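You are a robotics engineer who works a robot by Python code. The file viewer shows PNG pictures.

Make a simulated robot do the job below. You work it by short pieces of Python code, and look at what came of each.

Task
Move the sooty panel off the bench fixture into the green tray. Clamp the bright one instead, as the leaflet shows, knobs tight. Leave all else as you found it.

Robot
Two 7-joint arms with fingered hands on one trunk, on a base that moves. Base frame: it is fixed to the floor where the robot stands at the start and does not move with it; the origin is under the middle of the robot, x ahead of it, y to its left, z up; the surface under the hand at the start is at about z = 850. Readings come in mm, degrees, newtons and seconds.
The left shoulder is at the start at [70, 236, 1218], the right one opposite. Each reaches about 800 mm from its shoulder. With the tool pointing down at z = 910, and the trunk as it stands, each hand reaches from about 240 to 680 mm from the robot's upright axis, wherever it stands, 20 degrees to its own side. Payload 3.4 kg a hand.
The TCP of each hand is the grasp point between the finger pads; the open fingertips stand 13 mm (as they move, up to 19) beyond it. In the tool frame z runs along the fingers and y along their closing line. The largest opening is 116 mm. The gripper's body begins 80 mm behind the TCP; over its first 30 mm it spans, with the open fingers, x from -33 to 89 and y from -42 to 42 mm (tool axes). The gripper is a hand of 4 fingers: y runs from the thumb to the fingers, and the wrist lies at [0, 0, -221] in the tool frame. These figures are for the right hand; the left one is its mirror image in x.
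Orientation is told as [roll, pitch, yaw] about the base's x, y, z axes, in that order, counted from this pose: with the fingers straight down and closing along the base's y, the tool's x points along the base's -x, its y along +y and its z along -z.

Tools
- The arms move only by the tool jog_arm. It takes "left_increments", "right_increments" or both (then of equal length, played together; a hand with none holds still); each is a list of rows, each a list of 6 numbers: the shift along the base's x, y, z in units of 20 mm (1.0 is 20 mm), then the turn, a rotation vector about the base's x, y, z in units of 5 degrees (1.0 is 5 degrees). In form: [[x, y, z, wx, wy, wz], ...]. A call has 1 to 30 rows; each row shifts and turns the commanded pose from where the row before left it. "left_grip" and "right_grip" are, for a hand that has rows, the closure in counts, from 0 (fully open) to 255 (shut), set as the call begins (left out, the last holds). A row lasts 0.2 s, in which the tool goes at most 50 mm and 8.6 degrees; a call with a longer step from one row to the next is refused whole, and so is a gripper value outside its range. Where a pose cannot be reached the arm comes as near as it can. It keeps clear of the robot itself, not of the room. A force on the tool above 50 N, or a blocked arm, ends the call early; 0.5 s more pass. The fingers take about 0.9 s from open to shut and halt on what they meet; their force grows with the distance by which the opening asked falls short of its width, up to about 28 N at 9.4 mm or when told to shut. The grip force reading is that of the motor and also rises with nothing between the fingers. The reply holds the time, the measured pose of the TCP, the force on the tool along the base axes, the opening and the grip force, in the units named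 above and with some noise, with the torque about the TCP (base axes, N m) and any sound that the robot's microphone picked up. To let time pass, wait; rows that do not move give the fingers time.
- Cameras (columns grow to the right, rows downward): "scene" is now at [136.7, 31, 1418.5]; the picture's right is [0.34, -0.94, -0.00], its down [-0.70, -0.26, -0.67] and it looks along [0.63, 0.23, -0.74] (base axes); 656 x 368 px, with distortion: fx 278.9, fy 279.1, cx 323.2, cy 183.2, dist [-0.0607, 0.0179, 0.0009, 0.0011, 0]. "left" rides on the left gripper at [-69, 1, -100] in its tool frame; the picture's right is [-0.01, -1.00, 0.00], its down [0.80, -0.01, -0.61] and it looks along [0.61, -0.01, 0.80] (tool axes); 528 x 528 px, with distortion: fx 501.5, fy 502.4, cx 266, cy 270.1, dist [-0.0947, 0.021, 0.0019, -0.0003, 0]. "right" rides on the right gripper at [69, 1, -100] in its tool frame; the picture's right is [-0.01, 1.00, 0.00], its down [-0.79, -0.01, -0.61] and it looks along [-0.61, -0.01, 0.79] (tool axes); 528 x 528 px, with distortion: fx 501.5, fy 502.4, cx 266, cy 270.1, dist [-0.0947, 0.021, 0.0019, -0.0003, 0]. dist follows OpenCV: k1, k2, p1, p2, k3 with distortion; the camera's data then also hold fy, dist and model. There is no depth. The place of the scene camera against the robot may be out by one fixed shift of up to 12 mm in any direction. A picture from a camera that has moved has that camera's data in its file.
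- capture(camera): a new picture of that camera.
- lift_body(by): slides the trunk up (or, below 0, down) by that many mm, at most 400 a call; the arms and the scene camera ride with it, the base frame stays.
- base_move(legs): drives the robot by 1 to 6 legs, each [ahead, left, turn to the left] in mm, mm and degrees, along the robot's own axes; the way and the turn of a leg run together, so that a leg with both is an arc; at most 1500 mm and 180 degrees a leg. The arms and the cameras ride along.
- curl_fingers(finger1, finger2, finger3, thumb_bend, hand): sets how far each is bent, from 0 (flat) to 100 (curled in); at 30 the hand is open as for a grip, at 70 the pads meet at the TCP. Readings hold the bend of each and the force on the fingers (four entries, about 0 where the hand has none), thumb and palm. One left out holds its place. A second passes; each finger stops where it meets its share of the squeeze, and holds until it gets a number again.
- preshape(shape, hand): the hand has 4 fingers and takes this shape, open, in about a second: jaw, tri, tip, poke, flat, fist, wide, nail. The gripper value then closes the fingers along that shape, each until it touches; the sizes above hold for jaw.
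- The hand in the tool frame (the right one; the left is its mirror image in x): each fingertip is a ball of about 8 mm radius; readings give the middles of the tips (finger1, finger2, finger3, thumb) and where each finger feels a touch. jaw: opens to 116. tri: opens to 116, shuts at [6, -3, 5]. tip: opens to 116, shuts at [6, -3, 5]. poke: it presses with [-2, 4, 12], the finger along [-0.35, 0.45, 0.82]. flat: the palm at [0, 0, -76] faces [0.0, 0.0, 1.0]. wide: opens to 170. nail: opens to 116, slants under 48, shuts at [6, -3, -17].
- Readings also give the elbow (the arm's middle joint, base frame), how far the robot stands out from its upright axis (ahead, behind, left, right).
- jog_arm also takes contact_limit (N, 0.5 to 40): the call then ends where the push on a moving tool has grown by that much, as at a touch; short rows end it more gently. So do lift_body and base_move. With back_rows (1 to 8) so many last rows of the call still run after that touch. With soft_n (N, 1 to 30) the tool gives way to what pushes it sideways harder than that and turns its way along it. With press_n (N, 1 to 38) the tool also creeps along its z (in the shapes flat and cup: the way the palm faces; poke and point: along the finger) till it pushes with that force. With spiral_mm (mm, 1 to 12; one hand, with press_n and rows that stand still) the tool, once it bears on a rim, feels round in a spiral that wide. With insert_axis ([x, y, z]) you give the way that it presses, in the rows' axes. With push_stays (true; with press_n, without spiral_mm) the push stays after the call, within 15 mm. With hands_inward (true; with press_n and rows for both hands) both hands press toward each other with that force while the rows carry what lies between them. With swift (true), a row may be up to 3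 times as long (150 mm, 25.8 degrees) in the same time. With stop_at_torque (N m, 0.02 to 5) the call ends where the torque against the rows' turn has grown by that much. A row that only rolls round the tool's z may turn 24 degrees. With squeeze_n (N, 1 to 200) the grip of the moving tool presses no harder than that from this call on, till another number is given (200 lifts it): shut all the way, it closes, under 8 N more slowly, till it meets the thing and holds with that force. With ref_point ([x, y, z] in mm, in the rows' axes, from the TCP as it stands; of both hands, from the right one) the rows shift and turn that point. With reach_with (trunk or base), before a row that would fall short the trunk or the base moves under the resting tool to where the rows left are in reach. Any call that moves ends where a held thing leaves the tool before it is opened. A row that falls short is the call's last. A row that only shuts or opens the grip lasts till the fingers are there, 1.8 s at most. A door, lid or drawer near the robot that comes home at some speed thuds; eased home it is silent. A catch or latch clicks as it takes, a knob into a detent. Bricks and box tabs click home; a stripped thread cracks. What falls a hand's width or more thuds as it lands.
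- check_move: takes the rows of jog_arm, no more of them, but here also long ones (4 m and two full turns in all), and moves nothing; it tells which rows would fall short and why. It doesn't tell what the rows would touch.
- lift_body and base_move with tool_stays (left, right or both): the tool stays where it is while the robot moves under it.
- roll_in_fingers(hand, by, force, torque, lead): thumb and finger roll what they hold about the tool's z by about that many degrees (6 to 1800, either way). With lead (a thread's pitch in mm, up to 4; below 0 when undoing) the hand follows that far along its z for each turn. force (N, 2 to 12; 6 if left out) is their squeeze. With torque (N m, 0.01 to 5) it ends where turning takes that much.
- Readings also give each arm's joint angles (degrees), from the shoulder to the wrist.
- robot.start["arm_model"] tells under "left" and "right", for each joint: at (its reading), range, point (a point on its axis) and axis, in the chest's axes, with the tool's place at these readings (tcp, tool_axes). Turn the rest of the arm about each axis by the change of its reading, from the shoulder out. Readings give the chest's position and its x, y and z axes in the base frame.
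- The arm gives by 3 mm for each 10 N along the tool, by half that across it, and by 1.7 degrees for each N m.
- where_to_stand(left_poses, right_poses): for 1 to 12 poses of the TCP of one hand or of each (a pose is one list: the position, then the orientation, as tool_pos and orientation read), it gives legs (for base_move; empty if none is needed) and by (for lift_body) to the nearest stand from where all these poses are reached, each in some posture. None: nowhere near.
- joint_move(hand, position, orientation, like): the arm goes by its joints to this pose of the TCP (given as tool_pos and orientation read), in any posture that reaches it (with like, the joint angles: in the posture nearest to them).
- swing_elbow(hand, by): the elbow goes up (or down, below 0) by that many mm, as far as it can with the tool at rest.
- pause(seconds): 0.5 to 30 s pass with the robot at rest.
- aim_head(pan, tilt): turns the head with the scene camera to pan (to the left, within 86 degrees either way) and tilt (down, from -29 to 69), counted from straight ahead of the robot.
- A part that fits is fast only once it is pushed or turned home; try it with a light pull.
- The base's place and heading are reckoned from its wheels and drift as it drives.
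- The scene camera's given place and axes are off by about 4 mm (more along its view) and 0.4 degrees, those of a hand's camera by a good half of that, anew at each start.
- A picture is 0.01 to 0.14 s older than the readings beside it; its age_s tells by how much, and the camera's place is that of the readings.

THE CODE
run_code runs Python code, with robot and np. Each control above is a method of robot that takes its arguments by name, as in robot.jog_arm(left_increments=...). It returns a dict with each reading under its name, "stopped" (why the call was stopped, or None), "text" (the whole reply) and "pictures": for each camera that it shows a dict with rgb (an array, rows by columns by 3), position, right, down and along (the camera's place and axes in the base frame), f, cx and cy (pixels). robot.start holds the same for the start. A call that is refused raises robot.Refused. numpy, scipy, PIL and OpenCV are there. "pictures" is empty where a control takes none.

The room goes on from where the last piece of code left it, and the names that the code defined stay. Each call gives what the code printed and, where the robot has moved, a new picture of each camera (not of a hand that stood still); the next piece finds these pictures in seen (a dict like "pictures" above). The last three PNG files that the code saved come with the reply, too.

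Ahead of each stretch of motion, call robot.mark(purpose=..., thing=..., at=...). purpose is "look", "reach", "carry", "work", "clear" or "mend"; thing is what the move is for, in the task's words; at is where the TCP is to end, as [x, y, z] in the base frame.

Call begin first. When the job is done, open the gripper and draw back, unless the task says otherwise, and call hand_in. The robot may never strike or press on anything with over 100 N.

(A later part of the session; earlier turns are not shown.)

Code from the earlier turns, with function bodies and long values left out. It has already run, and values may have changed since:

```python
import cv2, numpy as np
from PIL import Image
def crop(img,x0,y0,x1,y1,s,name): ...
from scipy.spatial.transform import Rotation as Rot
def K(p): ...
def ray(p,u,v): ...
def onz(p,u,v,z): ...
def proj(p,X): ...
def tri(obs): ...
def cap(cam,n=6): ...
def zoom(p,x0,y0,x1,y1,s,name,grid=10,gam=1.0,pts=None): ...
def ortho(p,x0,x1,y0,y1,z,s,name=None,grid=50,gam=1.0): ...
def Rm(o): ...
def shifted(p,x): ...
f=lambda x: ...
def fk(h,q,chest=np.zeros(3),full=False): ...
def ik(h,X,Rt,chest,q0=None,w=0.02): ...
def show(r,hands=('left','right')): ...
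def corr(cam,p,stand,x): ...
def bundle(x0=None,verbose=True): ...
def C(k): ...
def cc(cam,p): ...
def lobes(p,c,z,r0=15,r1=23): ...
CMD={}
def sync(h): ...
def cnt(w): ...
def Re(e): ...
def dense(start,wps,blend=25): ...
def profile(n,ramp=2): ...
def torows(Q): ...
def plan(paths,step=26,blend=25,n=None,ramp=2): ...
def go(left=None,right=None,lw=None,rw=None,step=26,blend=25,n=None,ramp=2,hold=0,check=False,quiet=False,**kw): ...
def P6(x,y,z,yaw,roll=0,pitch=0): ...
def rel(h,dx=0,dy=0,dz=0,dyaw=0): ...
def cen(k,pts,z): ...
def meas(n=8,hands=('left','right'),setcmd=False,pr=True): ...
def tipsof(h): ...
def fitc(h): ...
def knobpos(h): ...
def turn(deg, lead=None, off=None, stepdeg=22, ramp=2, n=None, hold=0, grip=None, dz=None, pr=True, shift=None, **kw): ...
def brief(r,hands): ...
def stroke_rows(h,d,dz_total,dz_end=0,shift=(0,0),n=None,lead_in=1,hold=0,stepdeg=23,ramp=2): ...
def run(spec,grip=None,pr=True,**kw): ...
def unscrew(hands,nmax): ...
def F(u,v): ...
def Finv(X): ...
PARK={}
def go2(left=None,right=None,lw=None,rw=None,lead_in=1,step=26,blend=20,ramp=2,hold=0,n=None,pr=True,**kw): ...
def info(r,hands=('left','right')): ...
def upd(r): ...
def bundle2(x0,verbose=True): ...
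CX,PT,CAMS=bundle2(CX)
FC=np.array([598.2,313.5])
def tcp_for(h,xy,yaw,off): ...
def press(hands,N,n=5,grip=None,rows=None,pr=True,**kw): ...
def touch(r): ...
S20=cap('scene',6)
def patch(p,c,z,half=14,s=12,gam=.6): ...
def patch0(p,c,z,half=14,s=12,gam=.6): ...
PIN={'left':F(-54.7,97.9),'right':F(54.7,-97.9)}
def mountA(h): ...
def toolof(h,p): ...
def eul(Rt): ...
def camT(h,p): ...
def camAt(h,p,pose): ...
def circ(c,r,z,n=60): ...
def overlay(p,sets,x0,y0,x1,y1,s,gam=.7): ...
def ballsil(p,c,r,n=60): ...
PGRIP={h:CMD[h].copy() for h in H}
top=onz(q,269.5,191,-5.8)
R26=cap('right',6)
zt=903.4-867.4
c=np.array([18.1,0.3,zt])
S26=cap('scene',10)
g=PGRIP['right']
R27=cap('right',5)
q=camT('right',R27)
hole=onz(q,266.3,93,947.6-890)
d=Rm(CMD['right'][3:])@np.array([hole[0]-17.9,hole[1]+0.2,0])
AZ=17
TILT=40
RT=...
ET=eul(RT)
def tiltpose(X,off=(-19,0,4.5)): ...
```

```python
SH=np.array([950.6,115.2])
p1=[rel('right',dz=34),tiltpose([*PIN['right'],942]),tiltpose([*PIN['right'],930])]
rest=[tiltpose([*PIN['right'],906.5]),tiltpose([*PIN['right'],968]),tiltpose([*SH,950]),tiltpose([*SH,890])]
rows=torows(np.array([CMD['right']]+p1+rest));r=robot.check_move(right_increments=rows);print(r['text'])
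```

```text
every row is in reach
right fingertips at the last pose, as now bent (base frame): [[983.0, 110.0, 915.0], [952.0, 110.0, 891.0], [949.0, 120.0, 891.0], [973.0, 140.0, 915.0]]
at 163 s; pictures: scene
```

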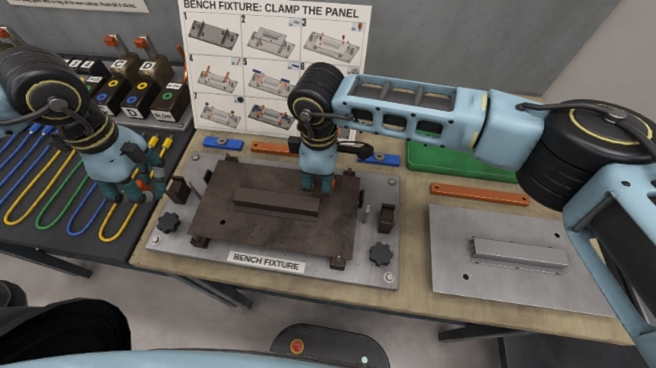

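```python
r=go2(right=p1,rw=33,lead_in=2,blend=8,step=26)
R28=cap('right',5)
q=camAt('right',R28,CMD['right'])
Image.fromarray(overlay(q,[np.vstack([circ(PIN['right'],7.8,917.2),circ(PIN['right'],10.5,913.5)]),np.vstack([ballsil(q,CMD['right'][:3]+RT@np.array([sx*19,sy*24.5,4.7]),8) for sx in (-1,1) for sy in (-1,1)])],110,110,420,380,3)).save('a.png')
```

```text
t 167.6 stopped None []
  right [664.8, 221.2, 946.3] [0.3, 39.9, -163.1] cmd [666.3 220.3 945.7 197. ] F [-0.7, -0.2, 0.8] T [-0.01, -0.04, 0.0] w 34.4 ff [0.0, 0.0, 0.0, 0.0, 0.1] 
      tips [[18.7, 24.9, 4.1], [-18.1, 25.2, 4.0], [-18.8, -23.0, 4.0], [17.7, -25.5, 5.0]] q [99.6, 8.1, -115.3, 114.7, -134.3, 69.6, 15.7]
at 168 s; pictures: scene, right, a.png
```

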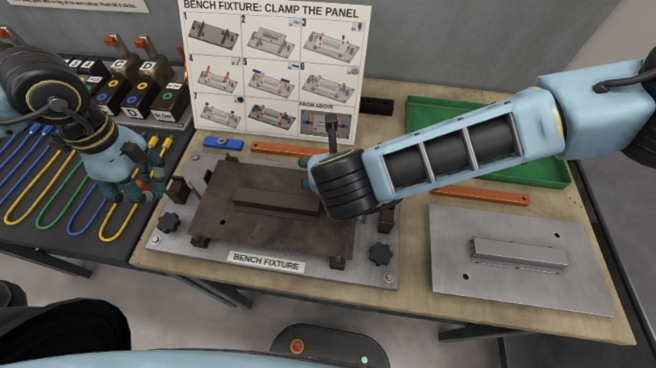

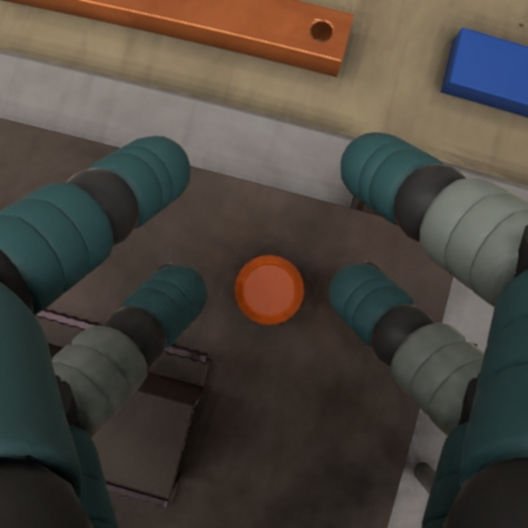

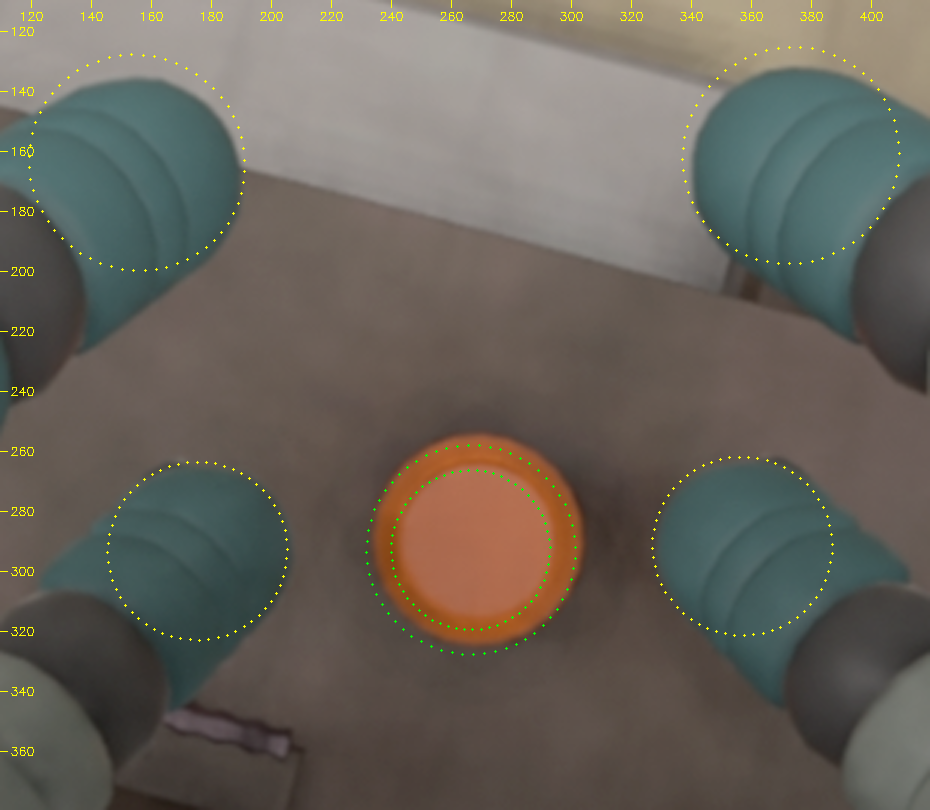

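```python
dv=1.5*np.array([np.cos(np.radians(17)),np.sin(np.radians(17))])+0.4*np.array([np.sin(np.radians(17)),-np.cos(np.radians(17))])
r=go2(right=[rel('right',dv[0],dv[1],-8),rel('right',dv[0],dv[1],-23.5)],lead_in=0,step=9,blend=3,pr=False)
r=go2(right=[CMD['right']],rw=0,lead_in=0,n=1,hold=7,squeeze_n=12);touch(r)
PGRIP2=CMD['right'].copy()
R29=cap('right',4)
```

```text
t 172.1 stopped None []
  right [668.6, 220.7, 922.9] [0.3, 39.9, -163.2] cmd [667.9 220.4 922.2 197. ] F [0.27, 0.26, 0.13] T [0.01, -0.01, 0.02] w 2.6 ff [0.0, 9.6, 10.4, 0.0, 0.0] 
      tips [[18.3, 6.7, 5.0], [-19.2, 17.5, 3.8], [-18.7, -13.9, 3.8], [17.5, -4.3, 3.5]] q [96.7, 6.9, -117.6, 112.3, -137.7, 68.5, 17.0]
   touch left [[-20.1, 8.7, 4.4], None, None, [-20.4, -12.0, 3.8]]
   touch right [None, [-19.6, 12.5, 3.8], [-19.1, -9.3, 4.4], None]
at 172 s; pictures: scene, right
```

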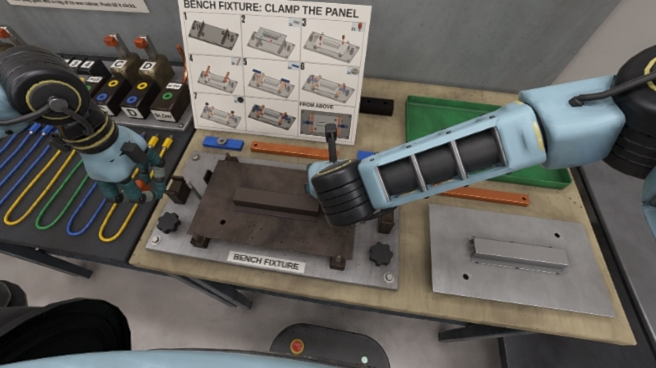

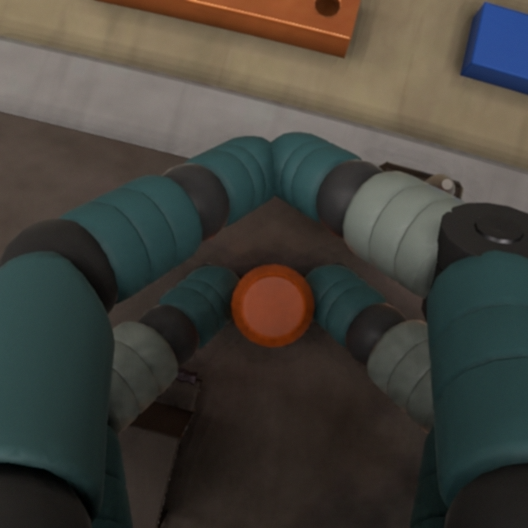

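```python
az=np.array([np.cos(np.radians(17)),np.sin(np.radians(17))])
robot.mark(purpose='carry',thing='right locating pin',at=list(tiltpose([*SH,891])[:3]))
r=go2(right=[rel('right',dz=62),tiltpose([*(SH-60*az),962]),tiltpose([*(SH-20*az),930])],lead_in=0,step=26,blend=22,ramp=3);touch(r)
R30=cap('right',6)
zoom(R30,150,150,420,400,4,'a.png',gam=.5)
```

```text
t 176.3 stopped None []
  right [943.5, 113.4, 945.9] [0.2, 40.0, -163.2] cmd [942.6 112.8 945.7 197. ] F [0.3, -0.2, -0.1] T [0.0, -0.03, -0.03] w 2.7 ff [0.0, 9.6, 10.0, 0.1, 0.1] 
      tips [[18.3, 6.7, 5.0], [-19.2, 17.5, 3.8], [-18.7, -13.9, 3.8], [17.5, -4.3, 3.5]] q [90.8, 10.5, -113.7, 55.3, -102.9, 37.4, -47.5]
   touch left [[-20.1, 8.1, 3.5], None, None, [-20.2, -11.8, 4.2]]
   touch right [None, [-19.7, 12.5, 3.1], [-19.3, -9.3, 2.8], None]
at 176 s; pictures: scene, right, a.png
```

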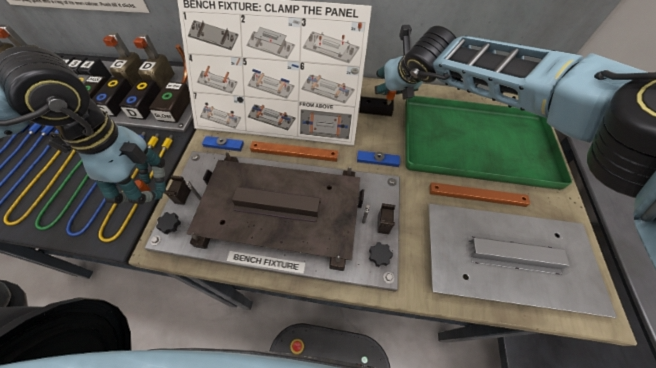

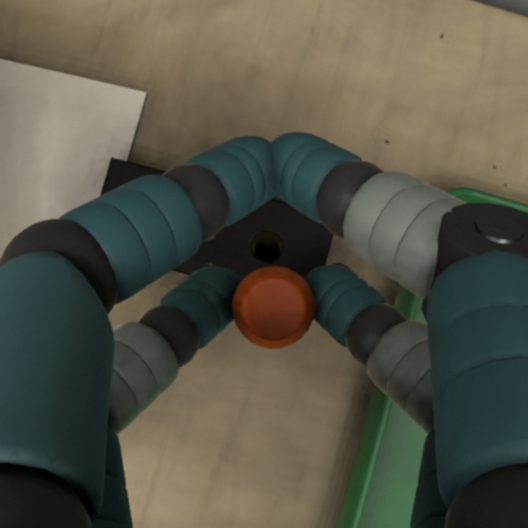

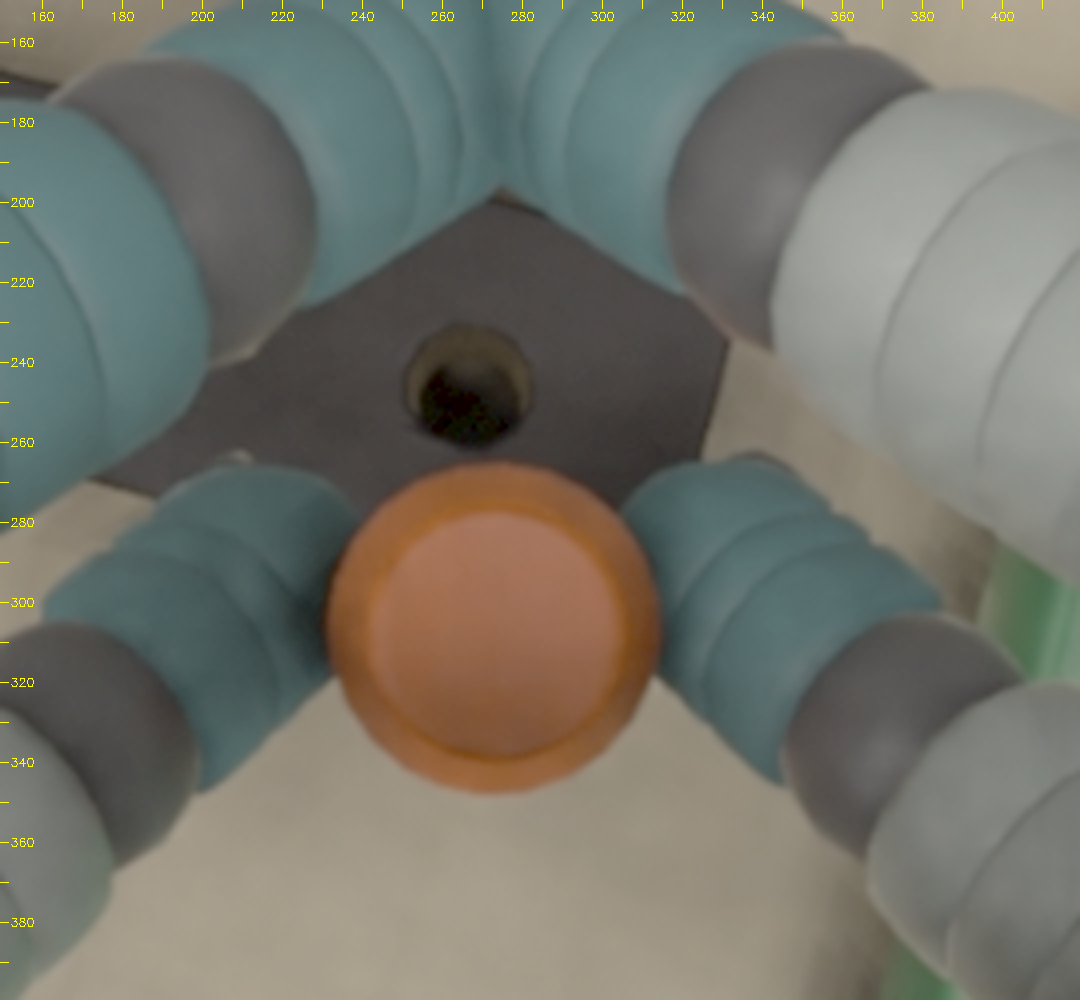

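```python
q=camAt('right',R30,CMD['right']);pt=onz(q,273,307.3,940.7);po=onz(q,272.8,306.3,937);hl=onz(q,266.3,245.7,874.3);print(pt,po,hl)
d=hl[:2]-po[:2];print(d)
r=go2(right=[rel('right',d[0],d[1],-6),rel('right',d[0],d[1],-40.5)],lead_in=0,step=7,blend=5,ramp=1,contact_limit=4);touch(r)
```

```text
[928.55978991 106.55470416 940.7       ] [928.68831882 106.62360939 937.        ] [948.49530603 114.70987569 874.3       ]
[19.80698721  8.0862663 ]
t 179.4 stopped stopped in row 9 (right hand): the force on the tool changed by as much as was asked; the commanded pose now lies on the row's line, as far along as the tool got ["stopped in row 9 (right hand): the force on the tool changed by as much as was asked; the commanded pose now lies on the row's line, as far along as the tool got"]
  right [962.4, 120.7, 906.9] [0.3, 39.8, -163.1] cmd [962.4 120.8 905.2 197. ] F [-0.5, -0.4, 0.9] T [-0.04, 0.01, 0.03] w 2.8 ff [0.0, 10.6, 10.6, 0.0, 0.0] 
      tips [[18.3, 6.7, 5.0], [-19.2, 17.5, 3.8], [-18.7, -13.9, 3.8], [17.5, -4.3, 3.5]] q [82.2, 1.2, -110.4, 35.5, -97.1, 34.7, -60.6]
   touch left [[-20.2, 9.0, 3.8], None, None, [-20.4, -11.7, 3.8]]
   touch right [None, [-19.7, 11.9, 2.9], [-18.3, -9.4, 2.8], None]
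at 179 s; pictures: scene, right
```

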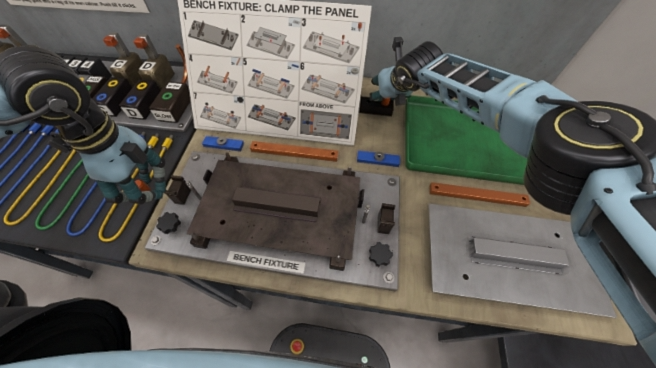

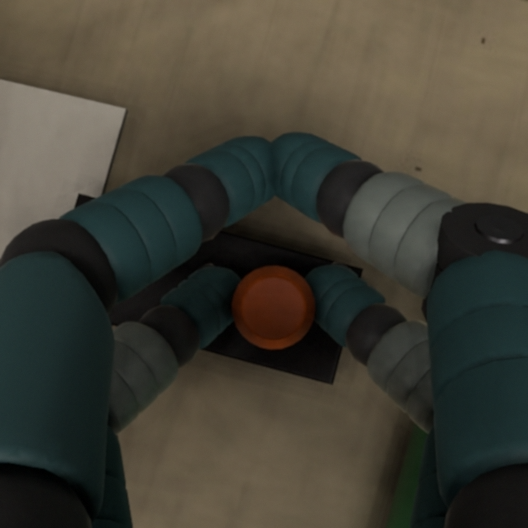

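```python
CMD['right']=np.r_[962.4,120.8,906.5,ET];PARK['pin_right']=CMD['right'].copy()
robot.mark(purpose='reach',thing='sooty panel',at=[*FC,909])
pr=[rel('right',-6,-2,40),np.r_[780,120,985,0,20,150],P6(*FC,975,91.3),P6(*FC,940,91.3)]
go(right=pr,check=True)
r=go2(right=pr,rw=34,lead_in=2,step=34,blend=40,ramp=3)
R31=cap('right',5);S31=cap('scene',6)
```

```text
22 rows; every row is in reach
right fingertips at the last pose, as now bent (base frame): [[592.0, 296.0, 936.0], [581.0, 334.0, 937.0], [612.0, 334.0, 937.0], [603.0, 297.0, 937.0]]
Traceback (most recent call last):
  File "code65", line 6, in <module>
    r=go2(right=pr,rw=34,lead_in=2,step=34,blend=40,ramp=3)
  File "code30", line 15, in go2
    r=robot.jog_arm(**a,**kw)
Refused: row 6 steps farther than a row can; nothing moved
at 179 s; pictures: scene
```

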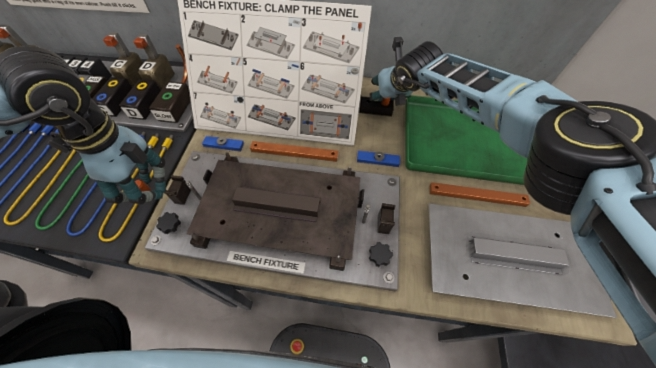

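```python
r=go2(right=pr,rw=44,lead_in=2,step=27,blend=40,ramp=3)
R31=cap('right',5);S31=cap('scene',6)
zoom(S31,340,80,420,130,12,'a.png',gam=.6)
```

```text
t 185.3 stopped None []
  right [597.5, 313.6, 941.6] [0.4, 0.2, 91.5] cmd [598.2 313.5 940.   91.3] F [0.1, 0.3, -0.8] T [0.0, -0.04, 0.05] w 42.9 ff [0.1, 0.1, 0.0, 0.0, 0.0] 
      tips [[19.4, 29.1, 3.8], [-18.6, 30.2, 5.2], [-18.6, -31.0, 4.9], [18.8, -30.1, 5.4]] q [94.9, -15.2, -104.6, 73.3, -80.5, 76.3, 85.4]
at 185 s; pictures: scene, right, a.png
```

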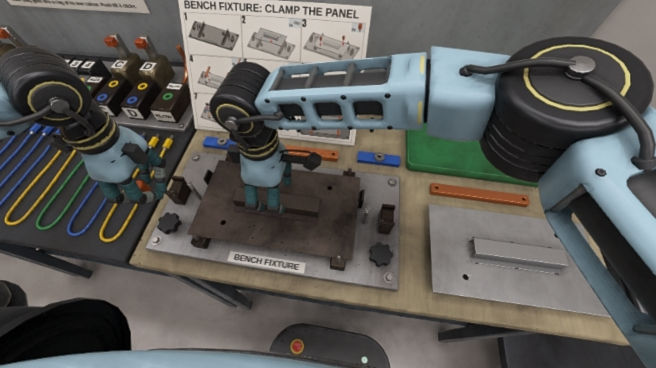

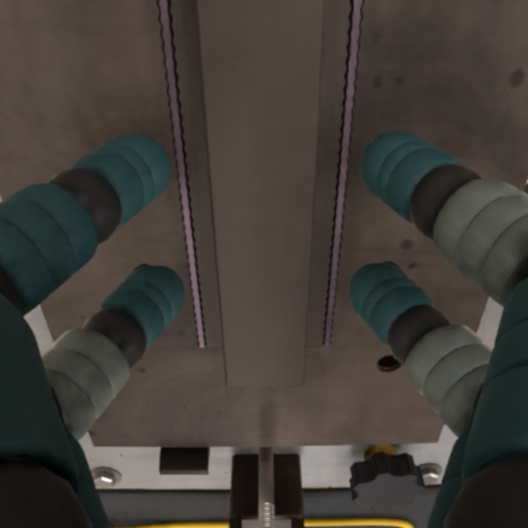

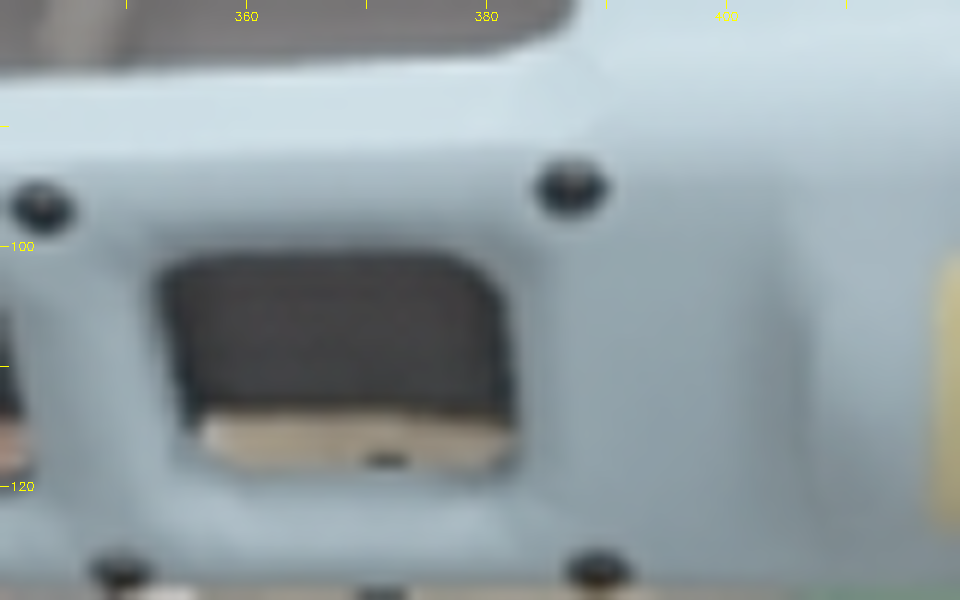

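```python
a=ortho(CAMS['R1'],740,1020,-340,80,852,2.4,grid=20,gam=.7);b=ortho(CAMS['R0'],740,1020,-340,80,852,2.4,grid=20,gam=.7)
Image.fromarray(np.vstack([a,b])).save('a.png')
a=ortho(CAMS['R1'],740,1020,-340,80,876,2.4,grid=20,gam=.7);b=ortho(cc('scene',S20),740,1020,-340,80,876,2.4,grid=20,gam=.7)
Image.fromarray(np.vstack([a,b])).save('b.png')
for x in (878,870,862):
    for z in (872,892):
        Q=np.array([CMD['right'],P6(640,150,990,91.3),P6(x,-128,960,91.3),P6(x,-128,z,91.3)])
        print(x,z,robot.check_move(right_increments=torows(Q))['text'].split('\nright fing')[0])
```

```text
878 872 right hand would fall short: row 2, 3 (row 2: the arm is stretched; short by 5.0 mm and 0.0 degrees; no clear posture reaches the last pose from here; it does with the base 100.0 mm ahead and 0.0 to the left; it does with the tool turned by [1.0, -30.0, 0.0] degrees about the base axes; with reach_with the robot looks for a place from which the rows are in reach)
878 892 right hand would fall short: row 2, 3 (row 2: the arm is stretched; short by 5.0 mm and 0.0 degrees; no clear posture reaches the last pose from here; it does with the base 100.0 mm ahead and 0.0 to the left; it does with the tool turned by [0.0, -15.0, 0.0] degrees about the base axes; with reach_with the robot looks for a place from which the rows are in reach)
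870 872 right hand would fall short: row 3 (row 3: the arm is stretched; short by 32.0 mm and 0.0 degrees; the last pose is in reach with the trunk moved by -50.0 mm; with reach_with the robot looks for a place from which the rows are in reach)
870 892 right hand would fall short: row 3 (row 3: the arm is stretched; short by 11.0 mm and 0.0 degrees; the last pose is in reach with the trunk moved by -50.0 mm; with reach_with the robot looks for a place from which the rows are in reach)
862 872 every row is in reach
862 892 every row is in reach
at 185 s; pictures: scene, a.png, b.png
```

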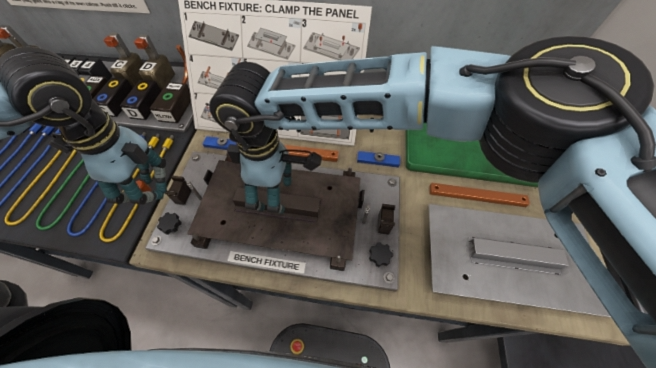

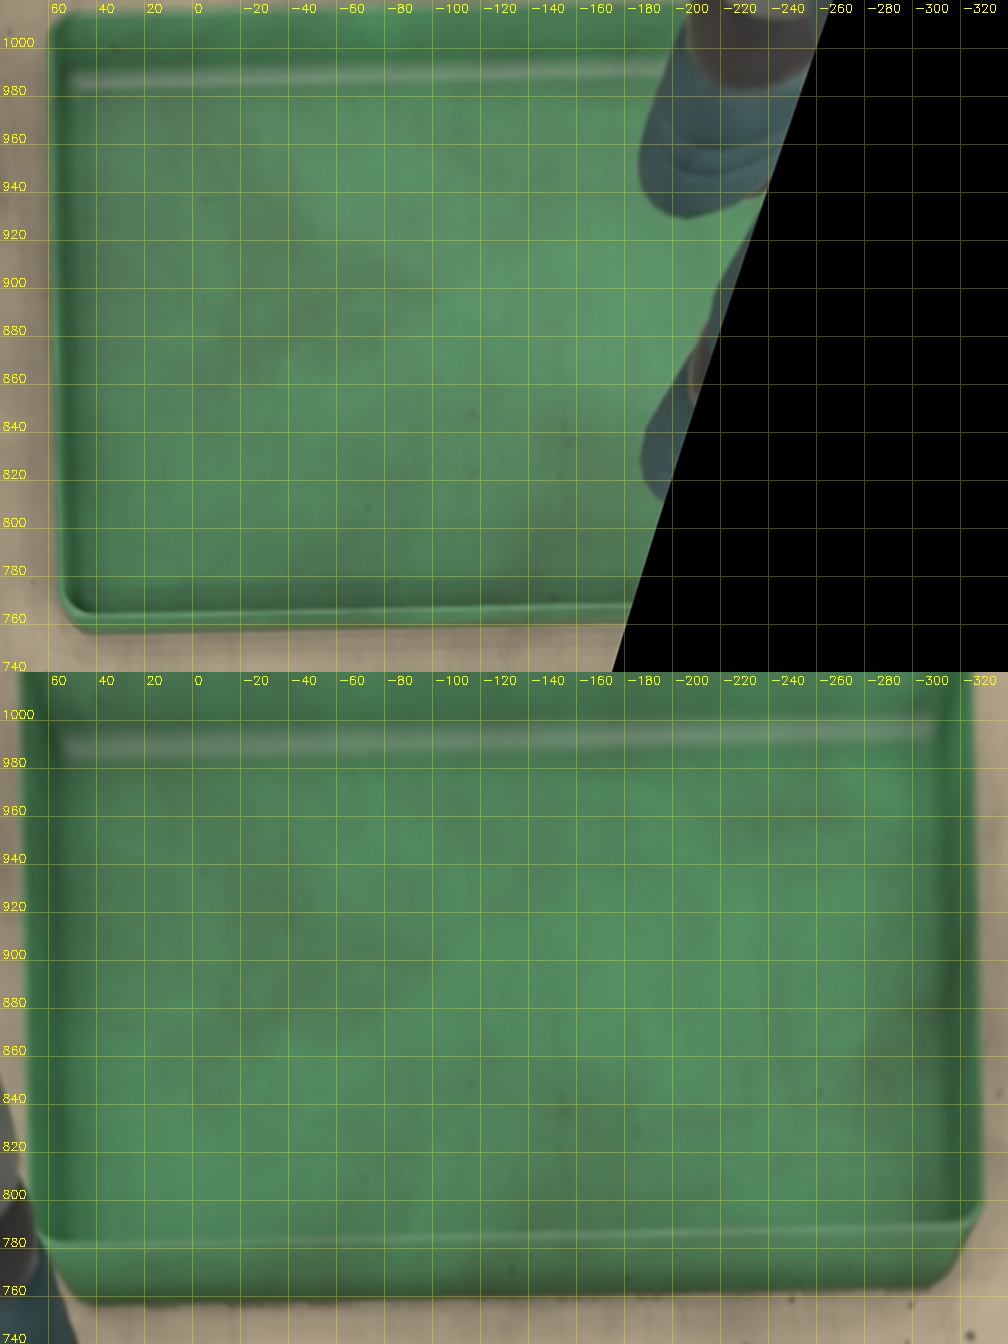

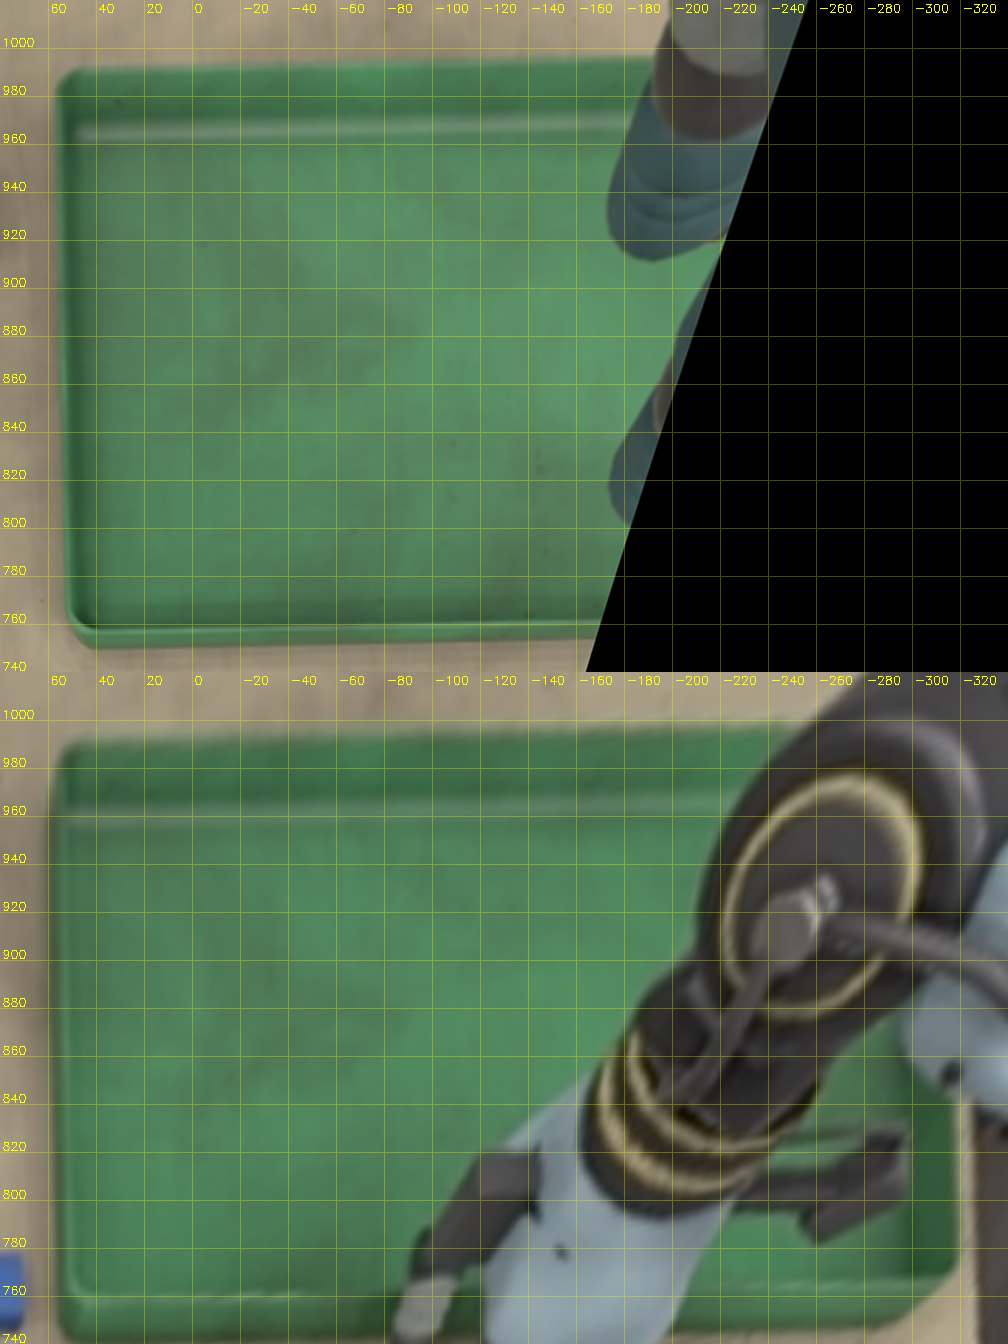

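```python
r=go2(right=[P6(*FC,909,91.3)],lead_in=0,step=11,pr=False)
R32=cap('right',5)
r=go2(right=[CMD['right']],rw=0,lead_in=0,n=1,hold=3,squeeze_n=200);touch(r)
R33=cap('right',5);PANGRIP=CMD['right'].copy()
robot.mark(purpose='carry',thing='sooty panel',at=[863,-130,872])
r=go2(right=[rel('right',dz=82)],lead_in=0,step=14,ramp=3);touch(r)
R34=cap('right',5);S34=cap('scene',5)
```

```text
t 189.0 stopped None []
  right [599.2, 315.0, 910.2] [0.4, 0.2, 91.6] cmd [598.2 313.5 909.   91.3] F [0.86, 0.06, 0.02] T [-0.01, 0.01, 0.05] w 26.2 ff [26.0, 24.5, 24.0, 0.0, 28.5] 
      tips [[18.7, 19.4, 4.9], [-19.0, 19.4, 3.8], [-19.0, -21.6, 4.5], [20.0, -20.2, 4.2]] q [91.6, -16.4, -107.6, 71.4, -82.3, 73.5, 84.9]
   touch left [[-20.3, 9.0, 3.9], None, None, [-20.4, -12.7, 4.5]]
   touch right [[18.6, 14.9, 4.9], [-19.4, 14.2, 5.1], [-18.5, -15.5, 3.8], [19.2, -15.8, 4.2]]
t 191.2 stopped None []
  right [597.9, 314.1, 992.2] [0.4, 0.2, 91.5] cmd [598.2 313.5 991.   91.3] F [0.5, 0.4, -11.1] T [0.05, -0.01, -0.03] w 25.9 ff [26.1, 24.5, 24.0, 0.1, 26.6] 
      tips [[18.7, 19.4, 4.9], [-19.0, 19.4, 3.8], [-19.0, -21.6, 4.5], [20.0, -20.2, 4.2]] q [99.8, -14.0, -99.6, 74.5, -77.3, 81.2, 85.4]
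   touch left [[-20.0, 8.9, 4.5], None, None, [-19.7, -11.9, 4.1]]
   touch right [[18.6, 15.1, 4.4], [-19.4, 15.6, 5.3], [-19.2, -16.0, 3.7], [18.5, -15.4, 4.2]]
at 191 s; pictures: scene, right
```

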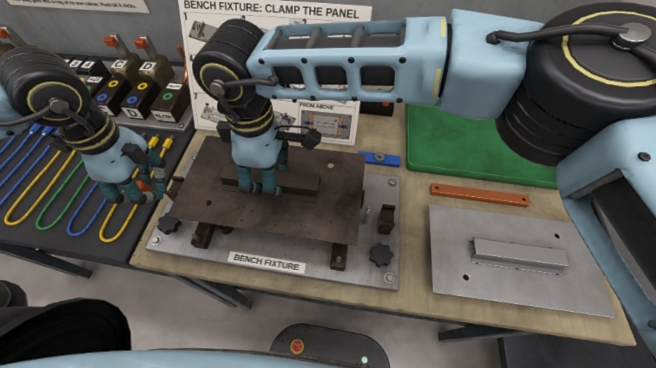

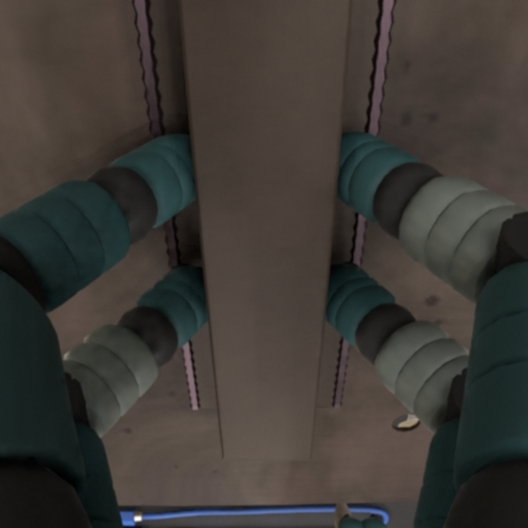

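```python
pr=[P6(690,-20,991,91.3),P6(863,-130.5,975,91.3,roll=-1.5),P6(863,-130.5,925,91.3,roll=-1.5)]
go(right=pr+[P6(863,-130.5,870,91.3,roll=-1.5)],check=True)
r=go2(right=pr,lead_in=0,step=30,blend=60,ramp=4);touch(r)
S35=cap('scene',6);R35=cap('right',4)
zoom(S35,380,60,620,220,5,'a.png',gam=.7);zoom(S35,140,130,420,300,5,'b.png',gam=.7)
```

```text
27 rows; every row is in reach
right fingertips at the last pose, as now bent (base frame): [[844.0, -148.0, 865.0], [843.0, -110.0, 866.0], [884.0, -110.0, 867.0], [884.0, -148.0, 867.0]]
t 196.5 stopped None []
  right [864.4, -131.0, 926.3] [-1.2, 0.0, 91.2] cmd [ 863.  -130.5  925.    91.3] F [0.0, -0.9, -10.7] T [0.04, -0.02, 0.05] w 25.9 ff [25.1, 24.3, 24.0, 0.1, 25.3] 
      tips [[18.7, 19.4, 4.9], [-19.1, 19.3, 3.6], [-18.7, -19.8, 3.9], [20.0, -20.2, 4.2]] q [88.4, 24.6, -105.3, 37.9, -78.5, 77.7, 11.4]
   touch left [[-20.5, 8.0, 4.0], None, None, [-19.9, -11.9, 4.4]]
   touch right [[19.6, 15.5, 5.3], [-19.1, 14.7, 3.4], [-19.0, -16.8, 4.4], [18.9, -16.8, 4.1]]
at 196 s; pictures: scene, right, a.png, b.png
```

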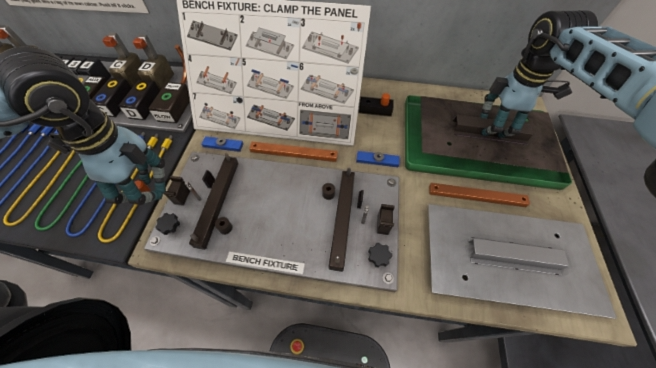

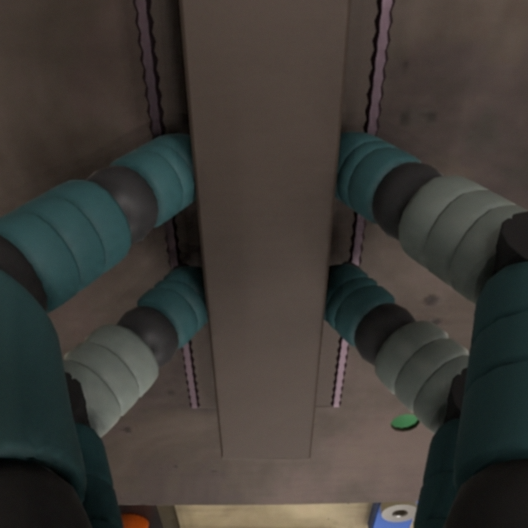

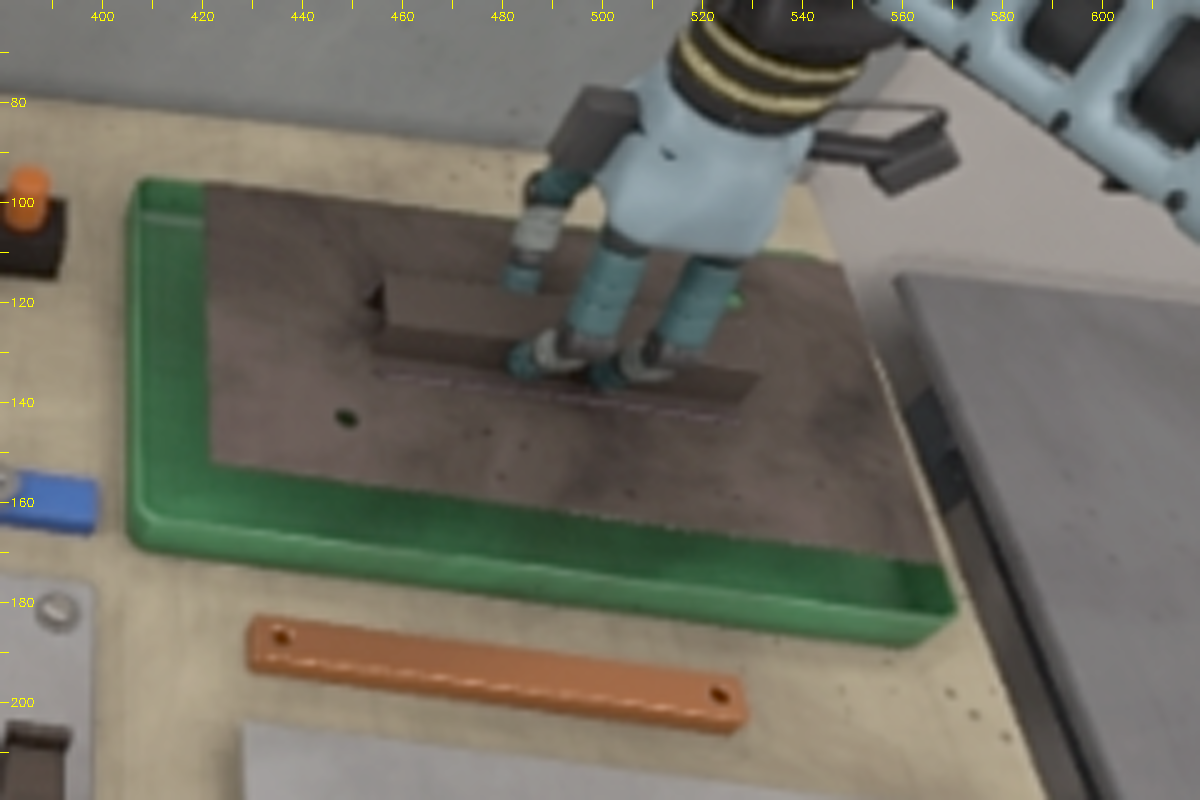

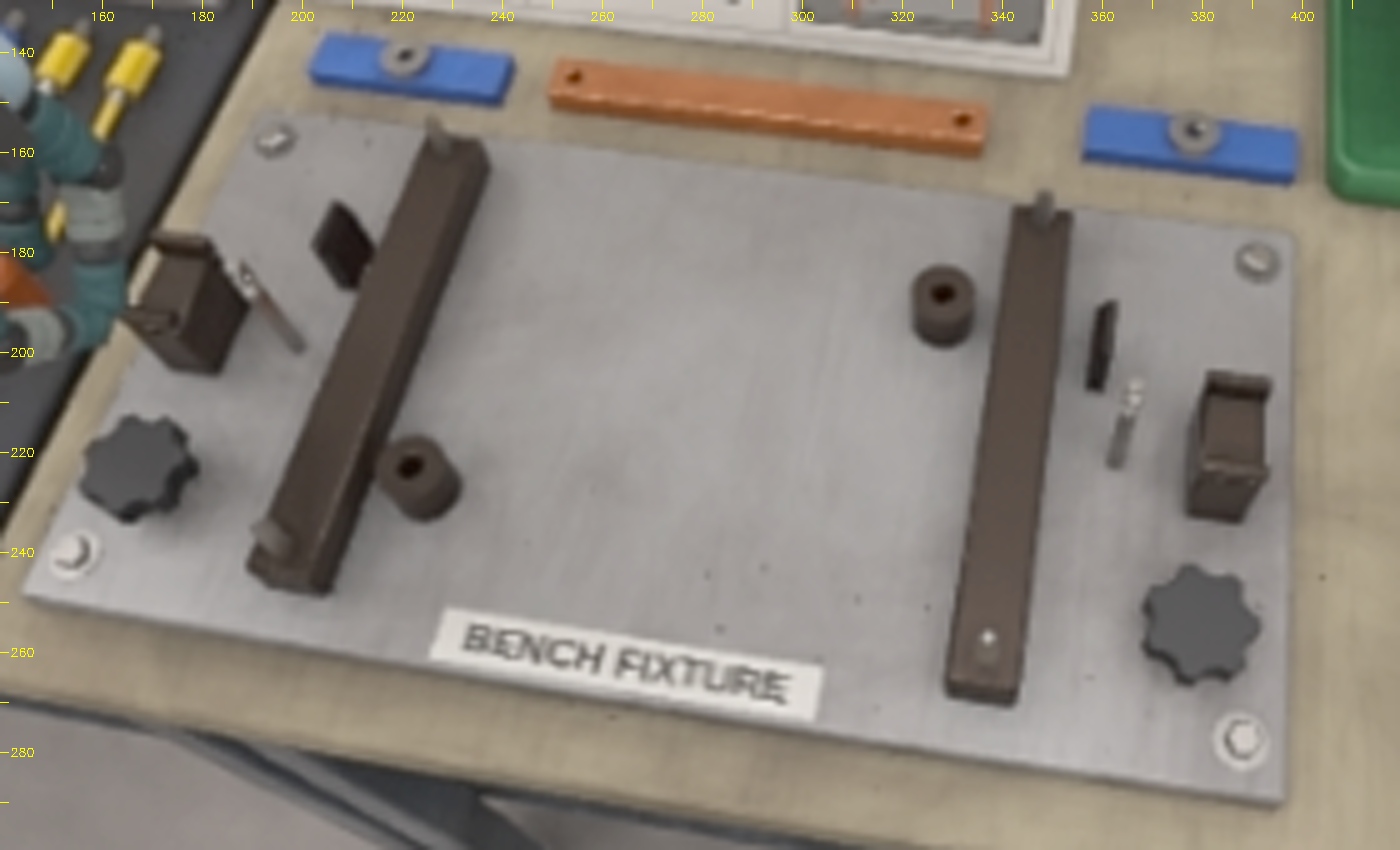

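```python
ps=cc('scene',S35)
print([onz(ps,*u,906).round(0) for u in [(421.5,152),(567,172.3),(420.5,96.3),(547,112.3)]])
r=go2(right=[P6(863,-130.5,900,91.3,roll=-1.2),P6(863,-130.5,866,91.3,roll=-0.8)],lead_in=0,step=6,blend=3,ramp=1,contact_limit=8);touch(r)
```

```text
[array([772.,  27., 906.]), array([ 773., -288.,  906.]), array([956.,  27., 906.]), array([ 958., -291.,  906.])]
t 199.7 stopped stopped in row 11 (right hand): the force on the tool changed by as much as was asked; the commanded pose now lies on the row's line, as far along as the tool got ["stopped in row 11 (right hand): the force on the tool changed by as much as was asked; the commanded pose now lies on the row's line, as far along as the tool got"]
  right [863.7, -130.7, 873.8] [-0.7, 0.1, 91.3] cmd [ 863.  -130.5  866.    91.3] F [-0.3, 1.0, -8.4] T [-0.01, 0.09, -0.02] w 26.2 ff [28.0, 26.2, 26.3, 0.0, 27.4] 
      tips [[18.8, 19.4, 4.0], [-19.1, 19.3, 3.6], [-19.1, -20.2, 3.5], [20.0, -20.2, 4.2]] q [81.7, 18.9, -104.7, 27.0, -78.2, 74.3, 6.5]
   touch left [[-20.4, 7.9, 4.1], None, None, [-20.1, -12.3, 4.0]]
   touch right [[19.2, 15.0, 5.4], [-18.0, 13.8, 4.1], [-19.3, -15.9, 4.4], [19.3, -16.2, 4.1]]
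at 200 s; pictures: scene, right
```

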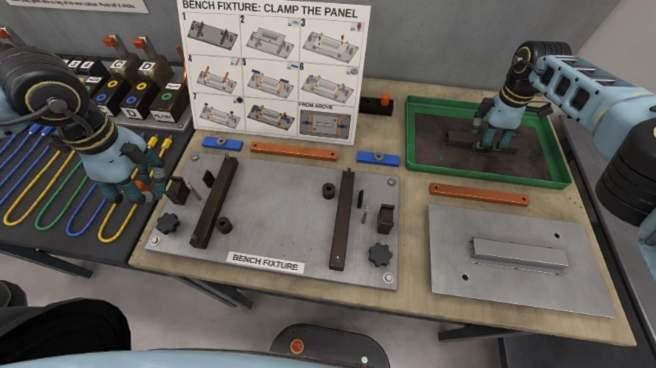

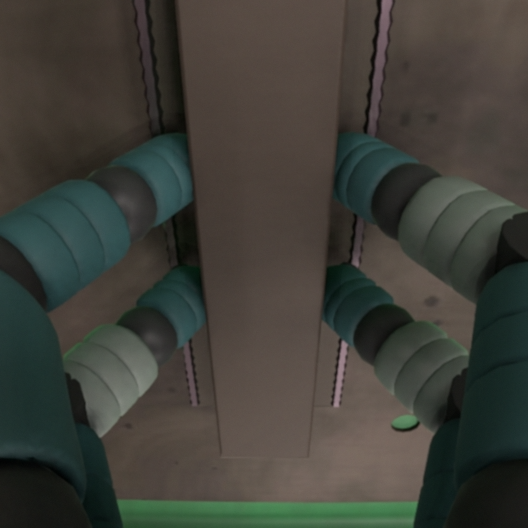

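```python
CMD['right']=P6(863,-130.5,873.3,91.3,roll=-0.9)
r=go2(right=[P6(863,-130.5,871,91.3,roll=-0.3)],lead_in=0,n=2,hold=0)
BRC=np.array([578.0,-156.3])
robot.mark(purpose='reach',thing='bright panel',at=[*BRC,890.6])
r=go2(right=[P6(861,-130.5,925,91.3),P6(*BRC,945,91.4),P6(*BRC,921.6,91.4)],rw=44,lead_in=2,step=36,blend=22,ramp=3)
R36=cap('right',5);S36=cap('scene',6)
```

```text
t 200.5 stopped None []
  right [865.6, -130.7, 875.3] [-0.4, 0.4, 91.1] cmd [ 863.  -130.5  871.    91.3] F [-0.3, -0.7, -2.8] T [-0.06, 0.01, 0.04] w 26.3 ff [27.9, 26.9, 26.4, 0.0, 27.6] 
      tips [[18.8, 19.4, 4.0], [-19.1, 19.3, 3.6], [-19.1, -20.2, 3.5], [20.0, -20.2, 4.2]] q [80.9, 16.1, -104.3, 21.7, -77.7, 75.2, 4.2]
t 206.2 stopped None []
  right [577.1, -156.8, 922.2] [0.1, 0.3, 91.2] cmd [ 578.  -156.3  921.6   91.4] F [1.1, -0.1, 0.1] T [0.02, -0.05, 0.02] w 44.3 ff [0.1, 0.1, 0.1, 0.0, 0.1] 
      tips [[19.4, 30.0, 5.1], [-18.7, 29.2, 4.1], [-18.9, -30.5, 4.7], [19.6, -30.0, 5.1]] q [95.1, 84.2, -110.0, 129.6, -99.5, 78.4, 45.3]
at 206 s; pictures: scene, right
```

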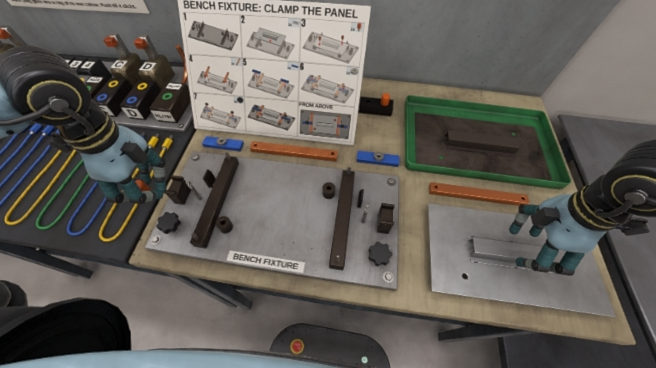

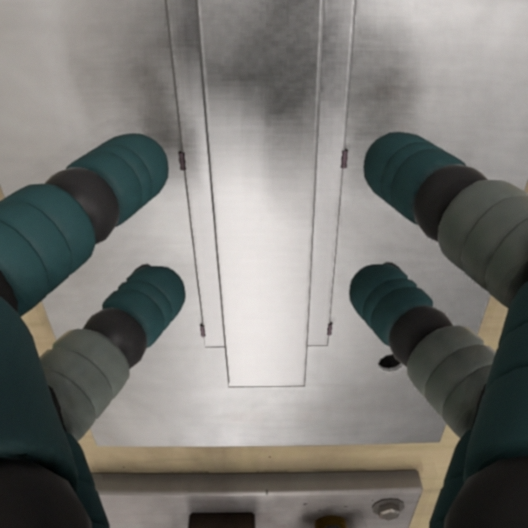

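```python
r=go2(right=[rel('right',dz=-31)],lead_in=0,step=11,pr=False)
R37=cap('right',5)
r=go2(right=[CMD['right']],rw=0,lead_in=0,n=1,hold=3,squeeze_n=200);touch(r)
R38=cap('right',5)
def crop2(p,x0,y0,x1,y1,s,gam=.7):
    c=(255*(p['rgb'][y0:y1,x0:x1]/255.)**gam).astype(np.uint8);c=cv2.resize(c,None,fx=s,fy=s,interpolation=cv2.INTER_CUBIC).copy()
    for x in range((x0//20+1)*20,x1,20): cv2.putText(c,str(x),(int((x-x0+.5)*s)-12,20),0,0.4,(255,255,0),1);cv2.line(c,(int((x-x0+.5)*s),0),(int((x-x0+.5)*s),7),(255,255,0),1)
    for y in range((y0//20+1)*20,y1,20): cv2.putText(c,str(y),(10,int((y-y0+.5)*s)+4),0,0.4,(255,255,0),1);cv2.line(c,(0,int((y-y0+.5)*s)),(7,int((y-y0+.5)*s)),(255,255,0),1)
    return c
Image.fromarray(np.vstack([crop2(R33,170,390,440,520,4,.6),crop2(R38,170,390,440,520,4,1.3)])).save('a.png')
Image.fromarray(np.vstack([crop2(R33,120,0,410,60,4,.6),crop2(R38,120,0,410,60,4,1.3)])).save('b.png')
```

```text
t 209.7 stopped None []
  right [579.2, -156.9, 891.9] [0.2, 0.2, 91.2] cmd [ 578.  -156.3  890.6   91.4] F [0.83, 0.22, -0.01] T [0.01, 0.08, 0.02] w 27.9 ff [24.9, 24.1, 24.3, 0.0, 26.2] 
      tips [[18.8, 20.1, 4.5], [-19.2, 19.8, 3.7], [-19.0, -20.1, 4.0], [19.0, -19.9, 3.3]] q [91.1, 82.4, -112.1, 127.6, -103.1, 73.7, 46.0]
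   touch left [[-19.8, 8.9, 4.4], None, None, [-19.9, -12.3, 4.3]]
   touch right [[18.7, 15.2, 3.7], [-18.7, 15.2, 4.2], [-19.3, -14.5, 4.6], [19.0, -15.5, 4.1]]
at 210 s; pictures: scene, right, a.png, b.png
```

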